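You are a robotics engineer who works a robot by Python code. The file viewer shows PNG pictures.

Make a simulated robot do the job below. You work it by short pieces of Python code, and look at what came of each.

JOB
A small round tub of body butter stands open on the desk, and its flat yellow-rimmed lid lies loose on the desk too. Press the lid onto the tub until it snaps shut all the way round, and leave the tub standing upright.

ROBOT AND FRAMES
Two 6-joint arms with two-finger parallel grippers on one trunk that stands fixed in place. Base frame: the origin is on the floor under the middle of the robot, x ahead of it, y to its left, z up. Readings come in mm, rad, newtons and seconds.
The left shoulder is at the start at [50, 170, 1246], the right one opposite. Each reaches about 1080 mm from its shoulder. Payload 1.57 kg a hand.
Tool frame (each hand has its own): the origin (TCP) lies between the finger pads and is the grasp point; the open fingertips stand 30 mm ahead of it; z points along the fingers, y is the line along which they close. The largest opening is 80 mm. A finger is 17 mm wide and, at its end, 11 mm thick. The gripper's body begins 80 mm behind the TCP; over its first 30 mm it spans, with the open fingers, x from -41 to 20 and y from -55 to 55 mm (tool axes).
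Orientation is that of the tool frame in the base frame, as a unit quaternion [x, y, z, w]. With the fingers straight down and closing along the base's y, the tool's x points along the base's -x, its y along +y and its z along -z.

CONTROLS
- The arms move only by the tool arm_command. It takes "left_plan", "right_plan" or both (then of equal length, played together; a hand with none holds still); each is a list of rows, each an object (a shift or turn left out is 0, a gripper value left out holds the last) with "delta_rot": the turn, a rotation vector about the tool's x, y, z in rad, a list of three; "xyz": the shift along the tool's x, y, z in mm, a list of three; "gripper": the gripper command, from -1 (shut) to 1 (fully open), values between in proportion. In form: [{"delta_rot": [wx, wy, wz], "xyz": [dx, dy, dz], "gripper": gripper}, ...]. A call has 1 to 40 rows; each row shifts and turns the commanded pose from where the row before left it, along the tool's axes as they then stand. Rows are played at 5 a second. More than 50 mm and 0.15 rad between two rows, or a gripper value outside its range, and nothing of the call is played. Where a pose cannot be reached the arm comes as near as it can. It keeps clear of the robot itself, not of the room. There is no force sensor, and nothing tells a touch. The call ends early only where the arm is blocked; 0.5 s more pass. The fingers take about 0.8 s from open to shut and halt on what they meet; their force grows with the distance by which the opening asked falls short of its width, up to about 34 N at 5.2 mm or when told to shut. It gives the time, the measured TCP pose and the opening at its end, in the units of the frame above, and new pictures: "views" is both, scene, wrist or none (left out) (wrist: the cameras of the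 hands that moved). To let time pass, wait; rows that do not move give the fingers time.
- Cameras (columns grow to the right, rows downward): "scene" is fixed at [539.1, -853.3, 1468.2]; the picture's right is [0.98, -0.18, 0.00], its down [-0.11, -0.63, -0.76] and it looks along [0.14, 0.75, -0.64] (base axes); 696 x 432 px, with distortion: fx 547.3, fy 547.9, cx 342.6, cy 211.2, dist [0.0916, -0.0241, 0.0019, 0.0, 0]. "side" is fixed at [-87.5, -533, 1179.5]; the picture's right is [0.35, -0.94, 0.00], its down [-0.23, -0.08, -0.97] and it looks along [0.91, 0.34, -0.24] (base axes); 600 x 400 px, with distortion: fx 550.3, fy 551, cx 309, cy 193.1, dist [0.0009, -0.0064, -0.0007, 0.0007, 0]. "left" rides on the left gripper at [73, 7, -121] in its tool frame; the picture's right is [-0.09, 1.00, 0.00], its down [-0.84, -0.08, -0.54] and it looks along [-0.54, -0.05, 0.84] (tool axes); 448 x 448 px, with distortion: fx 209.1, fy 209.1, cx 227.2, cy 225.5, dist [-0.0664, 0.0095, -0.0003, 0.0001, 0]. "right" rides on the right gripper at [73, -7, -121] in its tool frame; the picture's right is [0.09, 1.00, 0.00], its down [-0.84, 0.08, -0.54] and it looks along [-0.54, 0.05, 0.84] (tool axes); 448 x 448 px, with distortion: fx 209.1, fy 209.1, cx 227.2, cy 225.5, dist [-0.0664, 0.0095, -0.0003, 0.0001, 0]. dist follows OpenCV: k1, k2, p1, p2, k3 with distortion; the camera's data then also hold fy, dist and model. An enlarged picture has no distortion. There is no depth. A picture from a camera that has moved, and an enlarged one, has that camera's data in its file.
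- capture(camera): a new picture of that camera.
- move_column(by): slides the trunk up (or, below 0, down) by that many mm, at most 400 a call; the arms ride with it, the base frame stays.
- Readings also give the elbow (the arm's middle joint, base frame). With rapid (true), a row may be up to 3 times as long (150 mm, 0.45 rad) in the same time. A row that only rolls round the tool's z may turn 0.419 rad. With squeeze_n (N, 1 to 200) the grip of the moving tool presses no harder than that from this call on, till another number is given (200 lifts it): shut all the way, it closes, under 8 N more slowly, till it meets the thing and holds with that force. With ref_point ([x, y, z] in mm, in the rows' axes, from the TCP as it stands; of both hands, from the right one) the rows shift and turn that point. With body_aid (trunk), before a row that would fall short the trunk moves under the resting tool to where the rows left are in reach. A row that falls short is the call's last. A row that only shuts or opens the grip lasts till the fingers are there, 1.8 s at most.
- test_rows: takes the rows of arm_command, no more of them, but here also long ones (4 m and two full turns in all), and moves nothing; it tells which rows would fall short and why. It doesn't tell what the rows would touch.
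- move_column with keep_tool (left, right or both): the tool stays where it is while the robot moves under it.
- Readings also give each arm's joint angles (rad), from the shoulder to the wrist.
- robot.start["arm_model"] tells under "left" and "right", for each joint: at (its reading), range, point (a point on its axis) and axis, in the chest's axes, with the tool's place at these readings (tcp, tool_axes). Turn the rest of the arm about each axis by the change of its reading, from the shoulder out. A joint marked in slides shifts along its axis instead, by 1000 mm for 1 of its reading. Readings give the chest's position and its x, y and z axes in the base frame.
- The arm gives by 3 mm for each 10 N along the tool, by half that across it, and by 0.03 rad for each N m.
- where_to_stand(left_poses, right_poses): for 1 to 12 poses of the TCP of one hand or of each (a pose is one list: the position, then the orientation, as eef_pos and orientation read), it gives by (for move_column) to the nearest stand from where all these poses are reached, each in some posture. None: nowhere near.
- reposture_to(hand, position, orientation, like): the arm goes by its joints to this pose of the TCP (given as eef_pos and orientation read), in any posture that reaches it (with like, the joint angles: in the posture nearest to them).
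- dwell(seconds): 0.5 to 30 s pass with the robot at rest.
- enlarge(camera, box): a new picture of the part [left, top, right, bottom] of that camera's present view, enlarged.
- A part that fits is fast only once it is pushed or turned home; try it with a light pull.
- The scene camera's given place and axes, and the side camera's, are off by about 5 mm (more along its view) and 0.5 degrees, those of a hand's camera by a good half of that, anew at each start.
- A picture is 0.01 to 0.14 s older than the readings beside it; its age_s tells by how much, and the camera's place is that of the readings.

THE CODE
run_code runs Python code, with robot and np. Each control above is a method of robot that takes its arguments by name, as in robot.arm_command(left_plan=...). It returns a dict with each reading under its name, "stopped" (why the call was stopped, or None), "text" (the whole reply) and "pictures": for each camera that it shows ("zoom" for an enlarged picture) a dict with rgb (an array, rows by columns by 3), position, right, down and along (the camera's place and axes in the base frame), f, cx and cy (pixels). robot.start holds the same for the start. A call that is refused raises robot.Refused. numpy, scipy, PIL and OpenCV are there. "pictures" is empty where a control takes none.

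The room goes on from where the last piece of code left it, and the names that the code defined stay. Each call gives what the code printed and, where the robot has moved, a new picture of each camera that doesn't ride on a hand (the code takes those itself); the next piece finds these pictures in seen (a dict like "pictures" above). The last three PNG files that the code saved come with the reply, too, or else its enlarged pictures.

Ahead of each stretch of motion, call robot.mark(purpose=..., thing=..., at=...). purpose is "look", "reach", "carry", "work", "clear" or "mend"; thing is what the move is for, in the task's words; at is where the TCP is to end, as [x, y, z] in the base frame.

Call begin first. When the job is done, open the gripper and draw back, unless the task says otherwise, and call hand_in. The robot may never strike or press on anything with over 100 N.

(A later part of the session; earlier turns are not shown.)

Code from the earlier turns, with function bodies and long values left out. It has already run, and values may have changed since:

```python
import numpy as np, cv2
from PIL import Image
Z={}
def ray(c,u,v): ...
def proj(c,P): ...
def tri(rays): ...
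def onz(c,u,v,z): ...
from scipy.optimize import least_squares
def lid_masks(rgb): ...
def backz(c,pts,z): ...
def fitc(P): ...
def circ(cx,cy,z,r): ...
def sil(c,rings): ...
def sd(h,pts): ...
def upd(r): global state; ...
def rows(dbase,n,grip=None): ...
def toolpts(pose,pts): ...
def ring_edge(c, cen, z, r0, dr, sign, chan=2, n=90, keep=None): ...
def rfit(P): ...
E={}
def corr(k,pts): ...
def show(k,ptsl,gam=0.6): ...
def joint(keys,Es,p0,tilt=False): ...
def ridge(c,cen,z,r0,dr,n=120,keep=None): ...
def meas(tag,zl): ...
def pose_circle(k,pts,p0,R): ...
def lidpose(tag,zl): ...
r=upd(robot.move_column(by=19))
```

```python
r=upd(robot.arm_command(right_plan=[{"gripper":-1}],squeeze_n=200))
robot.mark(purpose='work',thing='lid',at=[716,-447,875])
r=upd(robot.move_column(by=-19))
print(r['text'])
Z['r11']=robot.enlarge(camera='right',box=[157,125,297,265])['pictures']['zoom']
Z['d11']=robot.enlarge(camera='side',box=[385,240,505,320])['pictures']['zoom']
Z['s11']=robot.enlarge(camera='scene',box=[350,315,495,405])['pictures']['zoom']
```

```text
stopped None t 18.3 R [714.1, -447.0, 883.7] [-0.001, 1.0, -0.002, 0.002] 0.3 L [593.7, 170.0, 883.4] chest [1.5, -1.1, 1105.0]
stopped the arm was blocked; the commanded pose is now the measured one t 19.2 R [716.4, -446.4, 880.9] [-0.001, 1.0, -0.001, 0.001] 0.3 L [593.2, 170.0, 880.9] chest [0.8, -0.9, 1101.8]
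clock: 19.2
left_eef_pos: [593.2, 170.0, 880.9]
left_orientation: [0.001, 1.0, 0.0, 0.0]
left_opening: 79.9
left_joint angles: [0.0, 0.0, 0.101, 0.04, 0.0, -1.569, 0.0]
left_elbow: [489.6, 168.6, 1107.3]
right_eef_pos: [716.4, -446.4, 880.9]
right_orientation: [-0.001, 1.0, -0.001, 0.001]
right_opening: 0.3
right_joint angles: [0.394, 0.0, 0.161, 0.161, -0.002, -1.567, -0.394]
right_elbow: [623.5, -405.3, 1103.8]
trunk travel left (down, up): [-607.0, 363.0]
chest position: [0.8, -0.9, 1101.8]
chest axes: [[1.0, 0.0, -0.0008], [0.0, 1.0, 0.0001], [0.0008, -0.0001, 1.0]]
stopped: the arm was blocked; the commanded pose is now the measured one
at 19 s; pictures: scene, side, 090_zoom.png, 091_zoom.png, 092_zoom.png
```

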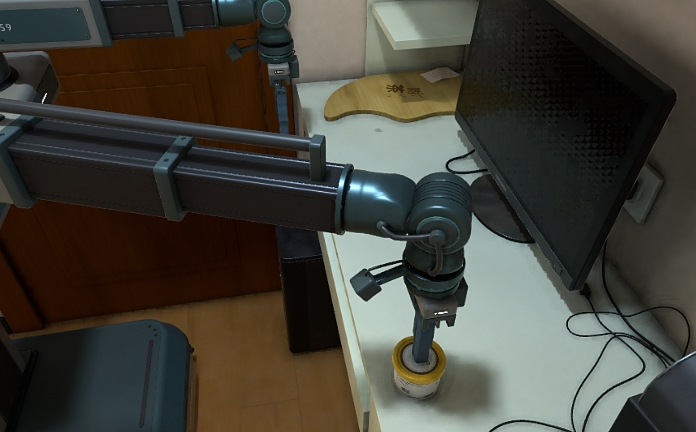

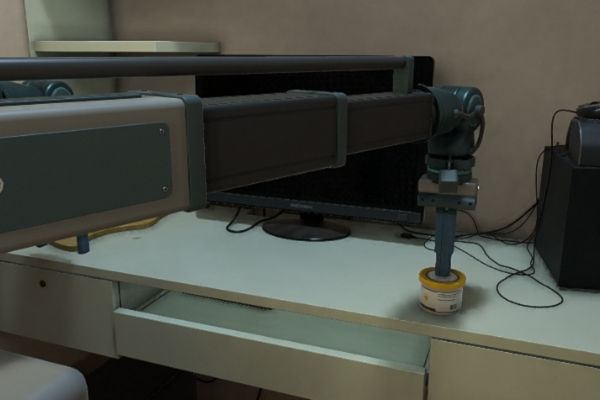

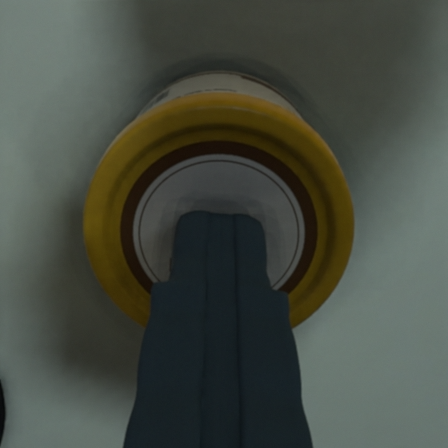

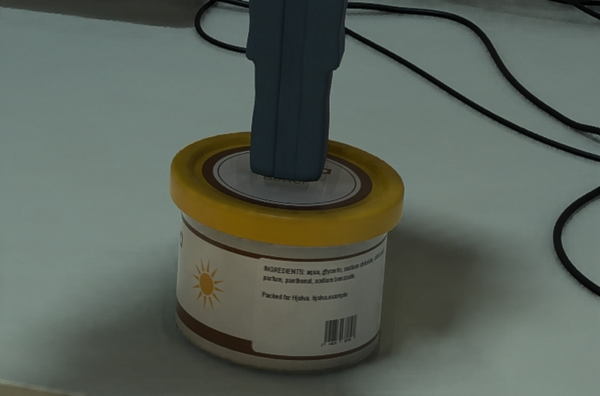

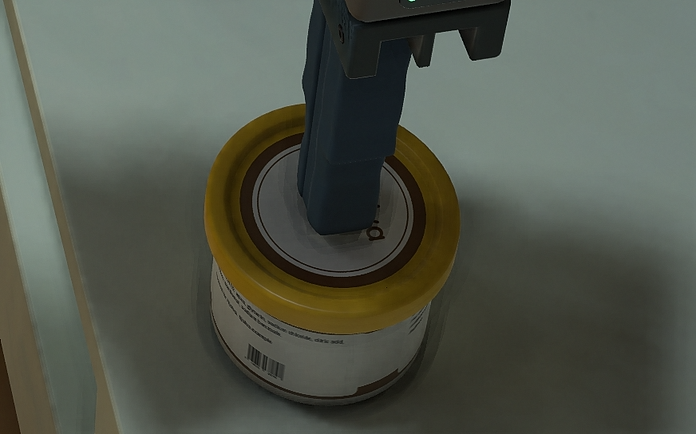

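```python
def yellow(k):
    im=Z[k]['rgb'].astype(float)+4
    return cv2.GaussianBlur((im[...,0]-im[...,2])/(im[...,0]+im[...,2]),(0,0),0.7)
def skirt(k,cols=(200,230,260,290,320,350,380)):
    y=yellow(k);out=[]
    for u in cols:
        col=y[:,u-4:u+5].mean(1)
        g=np.gradient(col);i=205+np.argmin(g[205:256]);w=-g[i-2:i+3];out.append((w*np.arange(i-2,i+3)).sum()/w.sum())
    return np.round(out,1)
def patchshift(a,b,box):
    x0,y0,x1,y1=box
    A=np.log(Z[a]['rgb'].astype(np.float32).mean(2)+4);B=np.log(Z[b]['rgb'].astype(np.float32).mean(2)+4)
    m=cv2.matchTemplate(B[y0-10:y1+10,x0-10:x1+10],A[y0:y1,x0:x1],cv2.TM_CCOEFF_NORMED)
    j,i=np.unravel_index(np.argmax(m),m.shape)
    sx=(m[j,i-1]-m[j,i+1])/(2*(m[j,i-1]-2*m[j,i]+m[j,i+1]));sy=(m[j-1,i]-m[j+1,i])/(2*(m[j-1,i]-2*m[j,i]+m[j+1,i]))
    return round(i-10+sx,2),round(j-10+sy,2)
for k in ['d8','d9','d10','d11']: print(k,skirt(k),patchshift('d7',k,(255,285,365,350)))
print(Z['d11']['f']/np.linalg.norm(np.array([716,-447,845])-Z['d11']['position']))
Z['d11z']=robot.enlarge(camera='side',box=[402,255,482,308])['pictures']['zoom']
Image.fromarray(show('d11z',[])).resize((1200,792),Image.LANCZOS).save('a.png')
```

```text
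d8 [220.  231.8 238.2 241.7 241.8 238.  228.8] (np.float64(-1.3), np.float64(-0.07))
d9 [224.9 236.1 243.  246.9 247.7 244.7 235.8] (np.float64(-2.27), np.float64(0.05))
d10 [221.9 233.8 240.9 244.8 245.7 243.  234.9] (np.float64(-2.29), np.float64(-0.04))
d11 [222.1 234.  241.  244.9 245.9 243.  234.9] (np.float64(-2.97), np.float64(0.12))
3.1140492367096697
at 19 s; pictures: a.png
```

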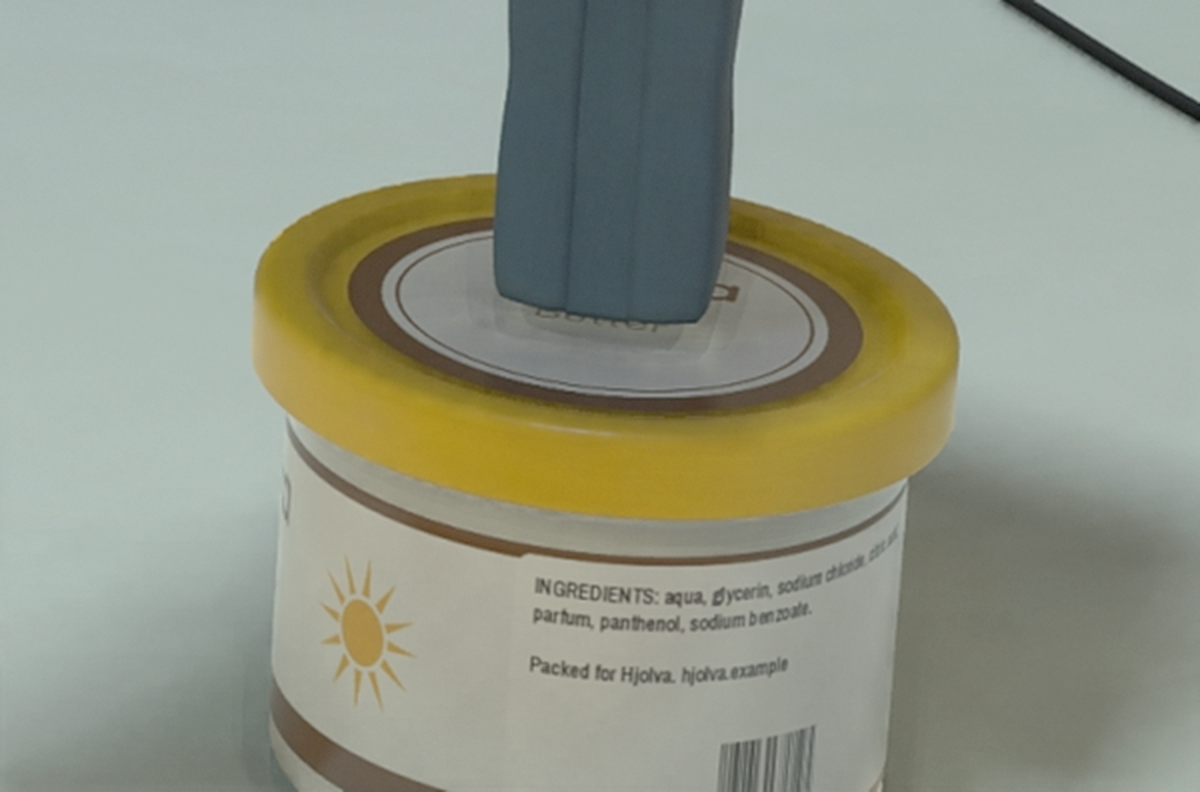

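```python
def press(by,tag):
    r=upd(robot.move_column(by=by))
    tr=r['trunk travel left (down, up)'][0]
    print('trunk',tr,'unloaded z',1024.1-(751+tr),'give',r['right_eef_pos'][2]-(1024.1-(751+tr)),r['right_joint angles'],r['chest axes'])
    Z['d'+tag]=robot.enlarge(camera='side',box=[385,240,505,320])['pictures']['zoom']
    print(skirt('d'+tag),patchshift('d7','d'+tag,(255,285,365,350)),'finger',patchshift('d11','d'+tag,(240,40,355,120)))
    return r
robot.mark(purpose='work',thing='lid',at=[716,-447,875])
r=press(-9,'12')
```

```text
stopped the arm was blocked; the commanded pose is now the measured one t 20.1 R [716.2, -446.3, 880.5] [-0.001, 1.0, -0.004, 0.005] 0.3 L [591.1, 171.3, 880.3] chest [-0.8, 1.1, 1099.4]
trunk -604.0 unloaded z 877.0999999999999 give 3.400000000000091 [0.394, 0.0, 0.161, 0.161, -0.003, -1.562, -0.394] [[1.0, 0.0, 0.0014], [0.0, 1.0, -0.0014], [-0.0014, 0.0014, 1.0]]
[223.  234.8 241.8 245.7 246.2 243.7 235. ] (np.float64(-3.04), np.float64(0.38)) finger (np.float64(-0.36), np.float64(0.78))
at 20 s; pictures: scene, side, 096_zoom.png
```

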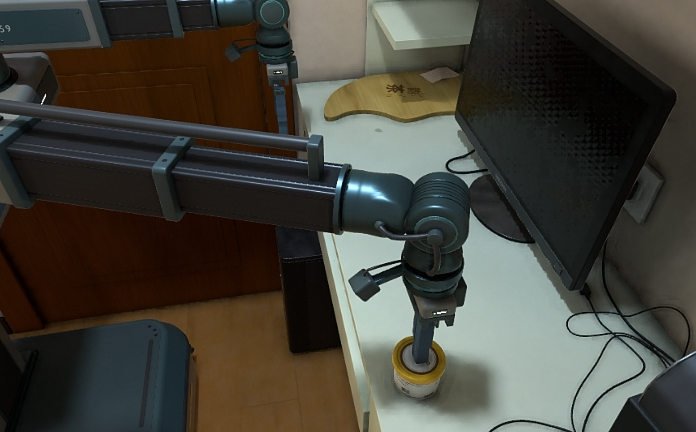

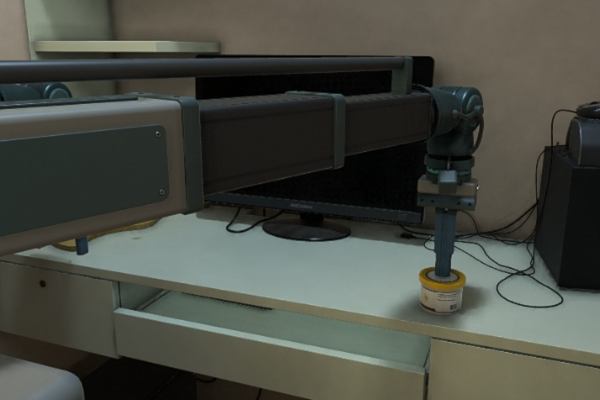

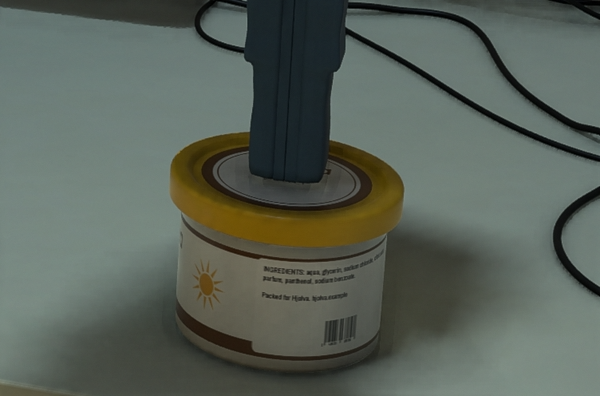

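```python
robot.mark(purpose='reach',thing='lid',at=[716,-446.5,871])
r=press(7,'13')
r=upd(robot.arm_command(right_plan=[{"gripper":1}]))
print(r['text'])
meas('14',1.8)
k='d14';print(skirt(k),patchshift('d7',k,(255,285,365,350)),pose_circle(k,E[k],[714,-453,853],22.2))
k='r14';E[k]=ring_edge(Z[k],[716,-449.8],847,22.3,2.5,-1,n=180);a=rfit(backz(Z[k],E[k],847));print(a,a[0][:2]-Z[k]['position'][:2])
```

```text
stopped None t 20.8 R [718.3, -449.0, 884.4] [0.0, 1.0, -0.004, 0.003] 0.3 L [593.3, 169.1, 885.0] chest [1.4, -0.2, 1104.7]
trunk -611.0 unloaded z 884.0999999999999 give 0.3000000000000682 [0.394, 0.0, 0.161, 0.161, -0.003, -1.562, -0.394] [[1.0, 0.0, -0.0014], [0.0, 1.0, 0.0004], [0.0014, -0.0004, 1.0]]
[221.1 233.2 240.7 244.7 245.2 242.9 234.9] (np.float64(-2.02), np.float64(-0.16)) finger (np.float64(4.6), np.float64(0.63))
stopped None t 22.2 R [717.8, -449.4, 884.6] [0.0, 1.0, -0.003, 0.001] 79.5 L [593.1, 169.2, 885.4] chest [1.4, -0.3, 1105.0]
clock: 22.2
left_eef_pos: [593.1, 169.2, 885.4]
left_orientation: [0.001, 1.0, 0.0, 0.0]
left_opening: 79.9
left_joint angles: [0.0, 0.0, 0.101, 0.04, 0.0, -1.569, 0.0]
left_elbow: [493.4, 170.3, 1105.9]
right_eef_pos: [717.8, -449.4, 884.6]
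right_orientation: [0.0, 1.0, -0.003, 0.001]
right_opening: 79.5
right_joint angles: [0.394, 0.0, 0.161, 0.161, -0.003, -1.566, -0.396]
right_elbow: [622.1, -408.2, 1104.8]
right joints allow a turn about the tool's z of: [3.316, -2.618]
trunk travel left (down, up): [-611.0, 359.0]
chest position: [1.4, -0.3, 1105.0]
chest axes: [[1.0, 0.0, -0.0014], [0.0, 1.0, 0.0004], [0.0014, -0.0004, 1.0]]
d14 [(1.3, array([ 1.57,  0.78, 22.33])), (1.8, array([ 0.34,  0.66, 22.3 ])), (2.3, array([-0.89,  0.53, 22.26]))]
s14 [(1.3, array([ 0.36,  1.04, 22.07])), (1.8, array([ 0.21,  0.71, 22.05])), (2.3, array([ 0.07,  0.38, 22.03]))]
[221.8 233.2 240.7 244.7 245.2 243.  234.9] (np.float64(-2.02), np.float64(-0.16)) (array([ 716.5 , -452.57,  852.62]), array([-0.3 , -0.33]), 0.024)
(array([ 717.14, -450.1 ,   22.53]), 0.015) [73.24  6.  ]
at 22 s; pictures: scene, side, 101_zoom.png, 102_zoom.png, 103_zoom.png
```

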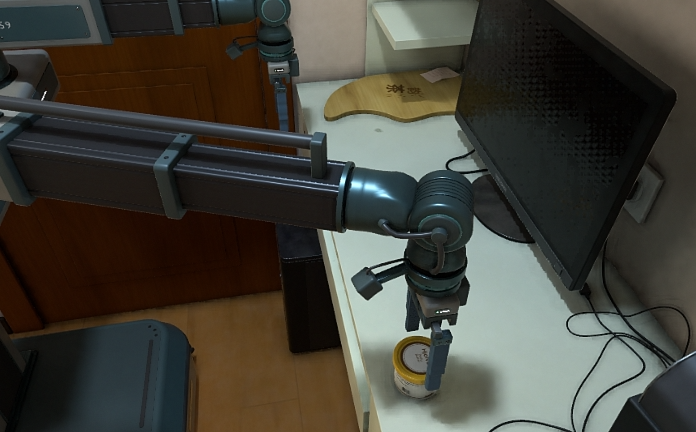

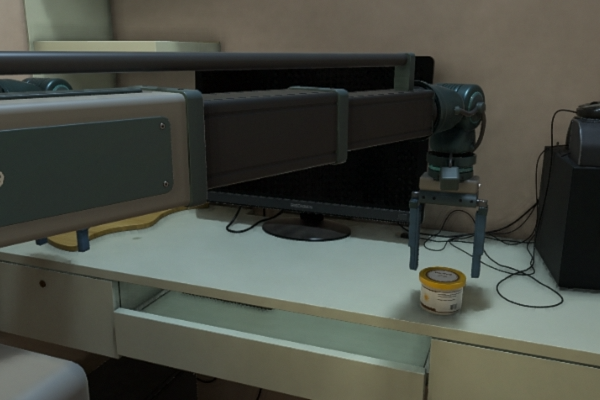

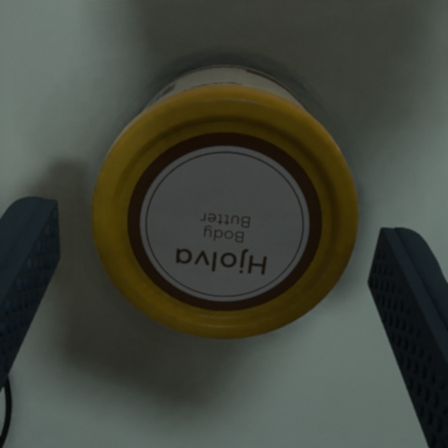

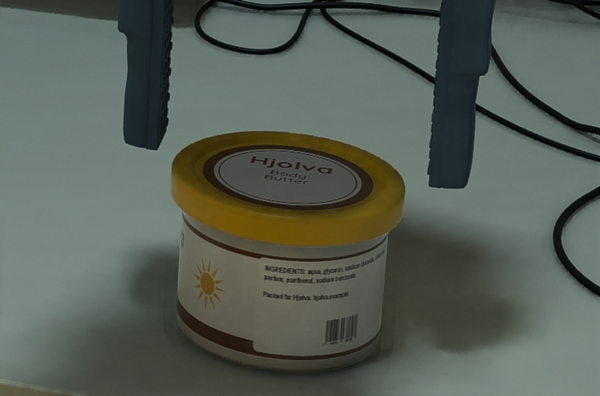

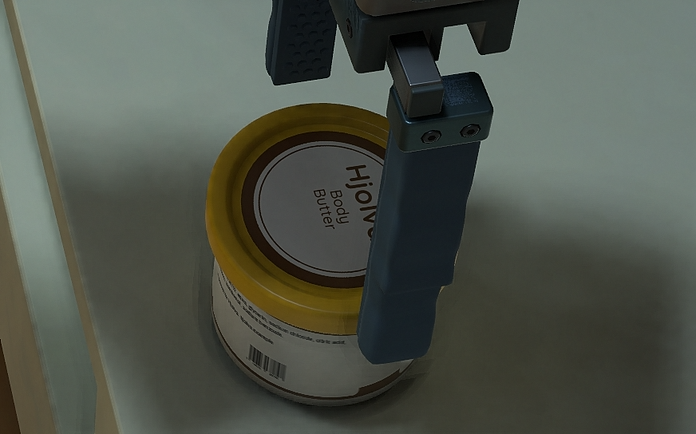

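```python
r=upd(robot.move_column(by=-13))
rp=rows([-1.2,1.5,0],1,grip=0.9)+[{"gripper":-1}]
r=upd(robot.arm_command(right_plan=rp,squeeze_n=15))
Z['d15']=robot.enlarge(camera='side',box=[385,240,505,320])['pictures']['zoom']
print(skirt('d15'),patchshift('d7','d15',(255,285,365,350)))
robot.mark(purpose='work',thing='lid',at=[716.3,-447.5,877])
r=upd(robot.move_column(by=6))
Z['d16']=robot.enlarge(camera='side',box=[385,240,505,320])['pictures']['zoom']
Z['s16']=robot.enlarge(camera='scene',box=[350,315,495,405])['pictures']['zoom']
print(skirt('d16'))
```

```text
stopped None t 23.1 R [716.5, -449.2, 871.9] [0.0, 1.0, -0.003, 0.001] 79.5 L [592.6, 170.3, 873.0] chest [2.1, -0.8, 1093.6]
stopped None t 24.3 R [716.9, -446.7, 871.1] [0.0, 1.0, -0.003, 0.005] 71.7 L [592.7, 170.4, 872.9] chest [2.2, -0.8, 1093.6]
[222.  233.8 240.7 244.2 245.1 242.2 233.9] (np.float64(-3.89), np.float64(-0.37))
stopped None t 25.2 R [716.8, -446.8, 878.0] [-0.001, 1.0, -0.003, 0.004] 71.6 L [593.7, 169.7, 877.5] chest [1.8, -0.5, 1099.0]
[204.9 216.2 223.2 227.1 228.1 225.8 217.8]
at 25 s; pictures: scene, side, 107_zoom.png, 109_zoom.png, 110_zoom.png
```

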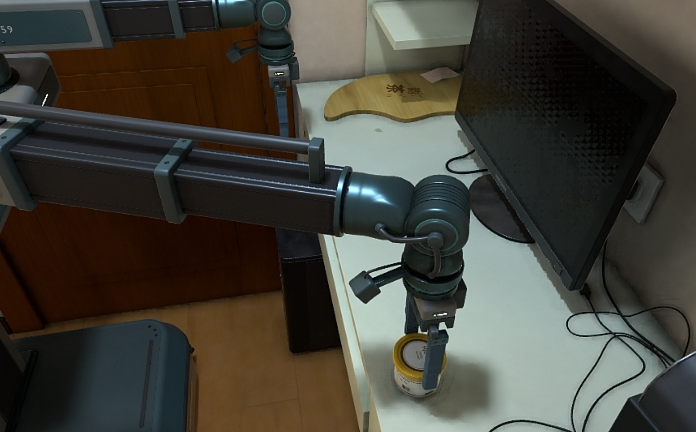

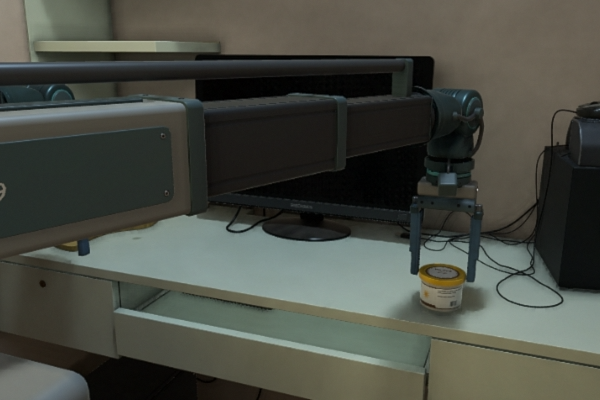

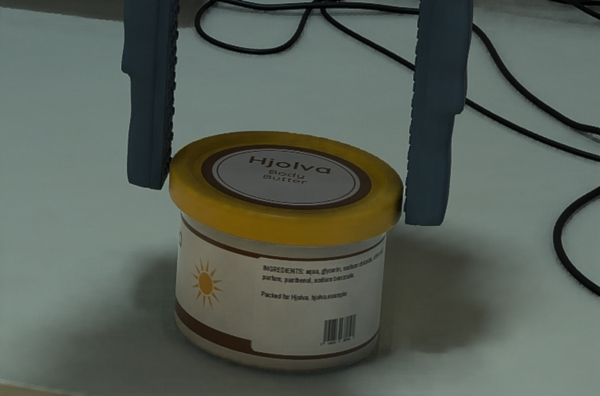

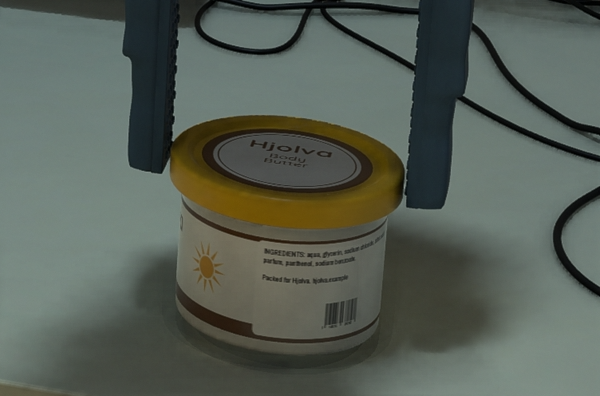

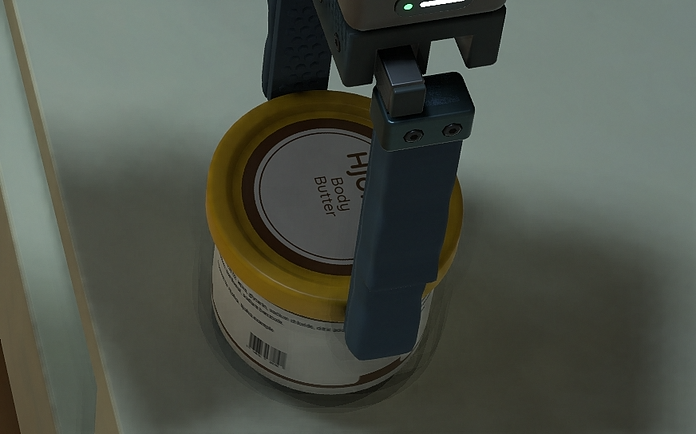

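```python
robot.mark(purpose='carry',thing='tub',at=[716.5,-447,871.3])
r=upd(robot.move_column(by=-6))
robot.mark(purpose='clear',thing='tub',at=[716.5,-447,971])
r=upd(robot.arm_command(right_plan=[{"gripper":1}],squeeze_n=200))
r=upd(robot.move_column(by=100))
Z['d17']=robot.enlarge(camera='side',box=[385,240,505,320])['pictures']['zoom']
Z['s17']=robot.enlarge(camera='scene',box=[350,315,495,405])['pictures']['zoom']
k='d17';t=rfit(backz(Z['d_tub'],E['d_tub'],851.7))[0]
E[k]=ring_edge(Z[k],t[:2],853.5,22.3,2.5,-1)
print(skirt(k),patchshift('d7',k,(255,285,365,350)),pose_circle(k,E[k],[714,-453,853],22.2))
```

```text
stopped None t 26.0 R [717.0, -446.7, 871.3] [-0.001, 1.0, -0.003, 0.004] 71.6 L [592.9, 169.9, 871.3] chest [0.8, 0.1, 1093.2]
stopped None t 26.8 R [716.5, -447.2, 873.1] [-0.001, 1.0, -0.003, 0.004] 80.0 L [592.9, 170.0, 871.4] chest [0.6, 0.1, 1093.3]
stopped None t 28.5 R [716.4, -447.3, 972.0] [-0.001, 1.0, -0.003, 0.004] 80.0 L [593.7, 168.7, 972.4] chest [0.7, 0.5, 1192.9]
[220.9 232.8 239.9 243.8 244.8 242.  234. ] (np.float64(-2.3), np.float64(-1.06)) (array([ 716.76, -452.44,  852.73]), array([-0.27, -0.32]), 0.029)
at 28 s; pictures: scene, side, 115_zoom.png, 116_zoom.png
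```

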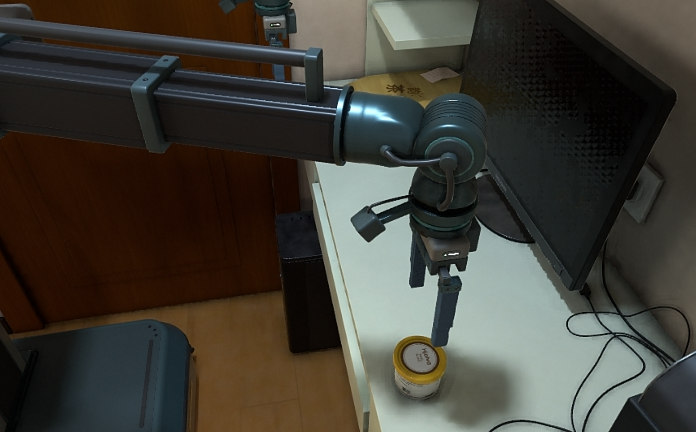

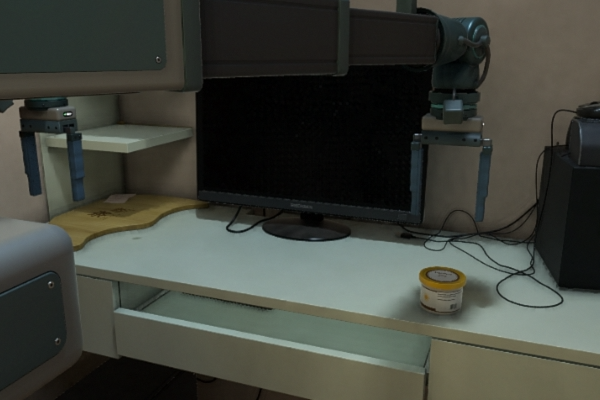

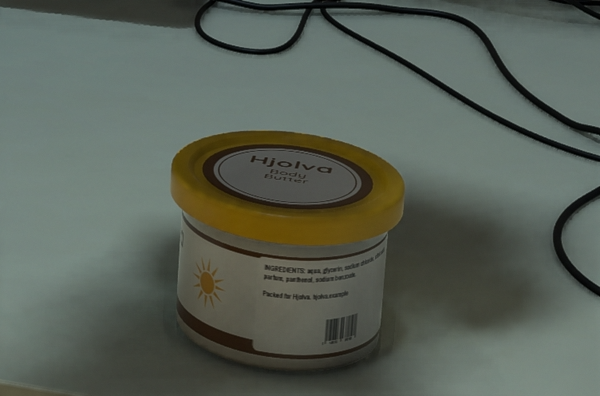

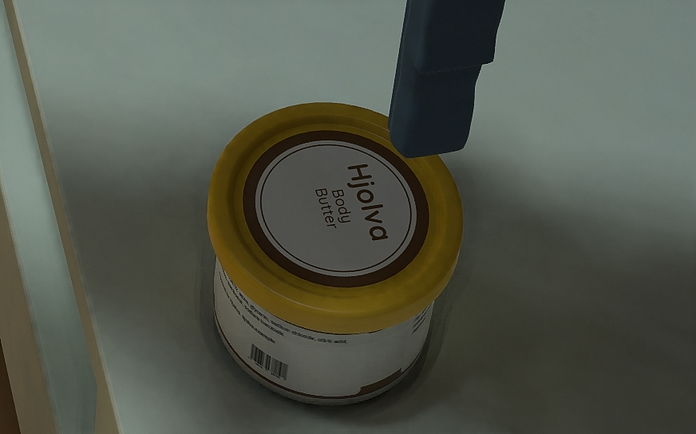

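Request:
hand_in()

```text
Handed in.
```

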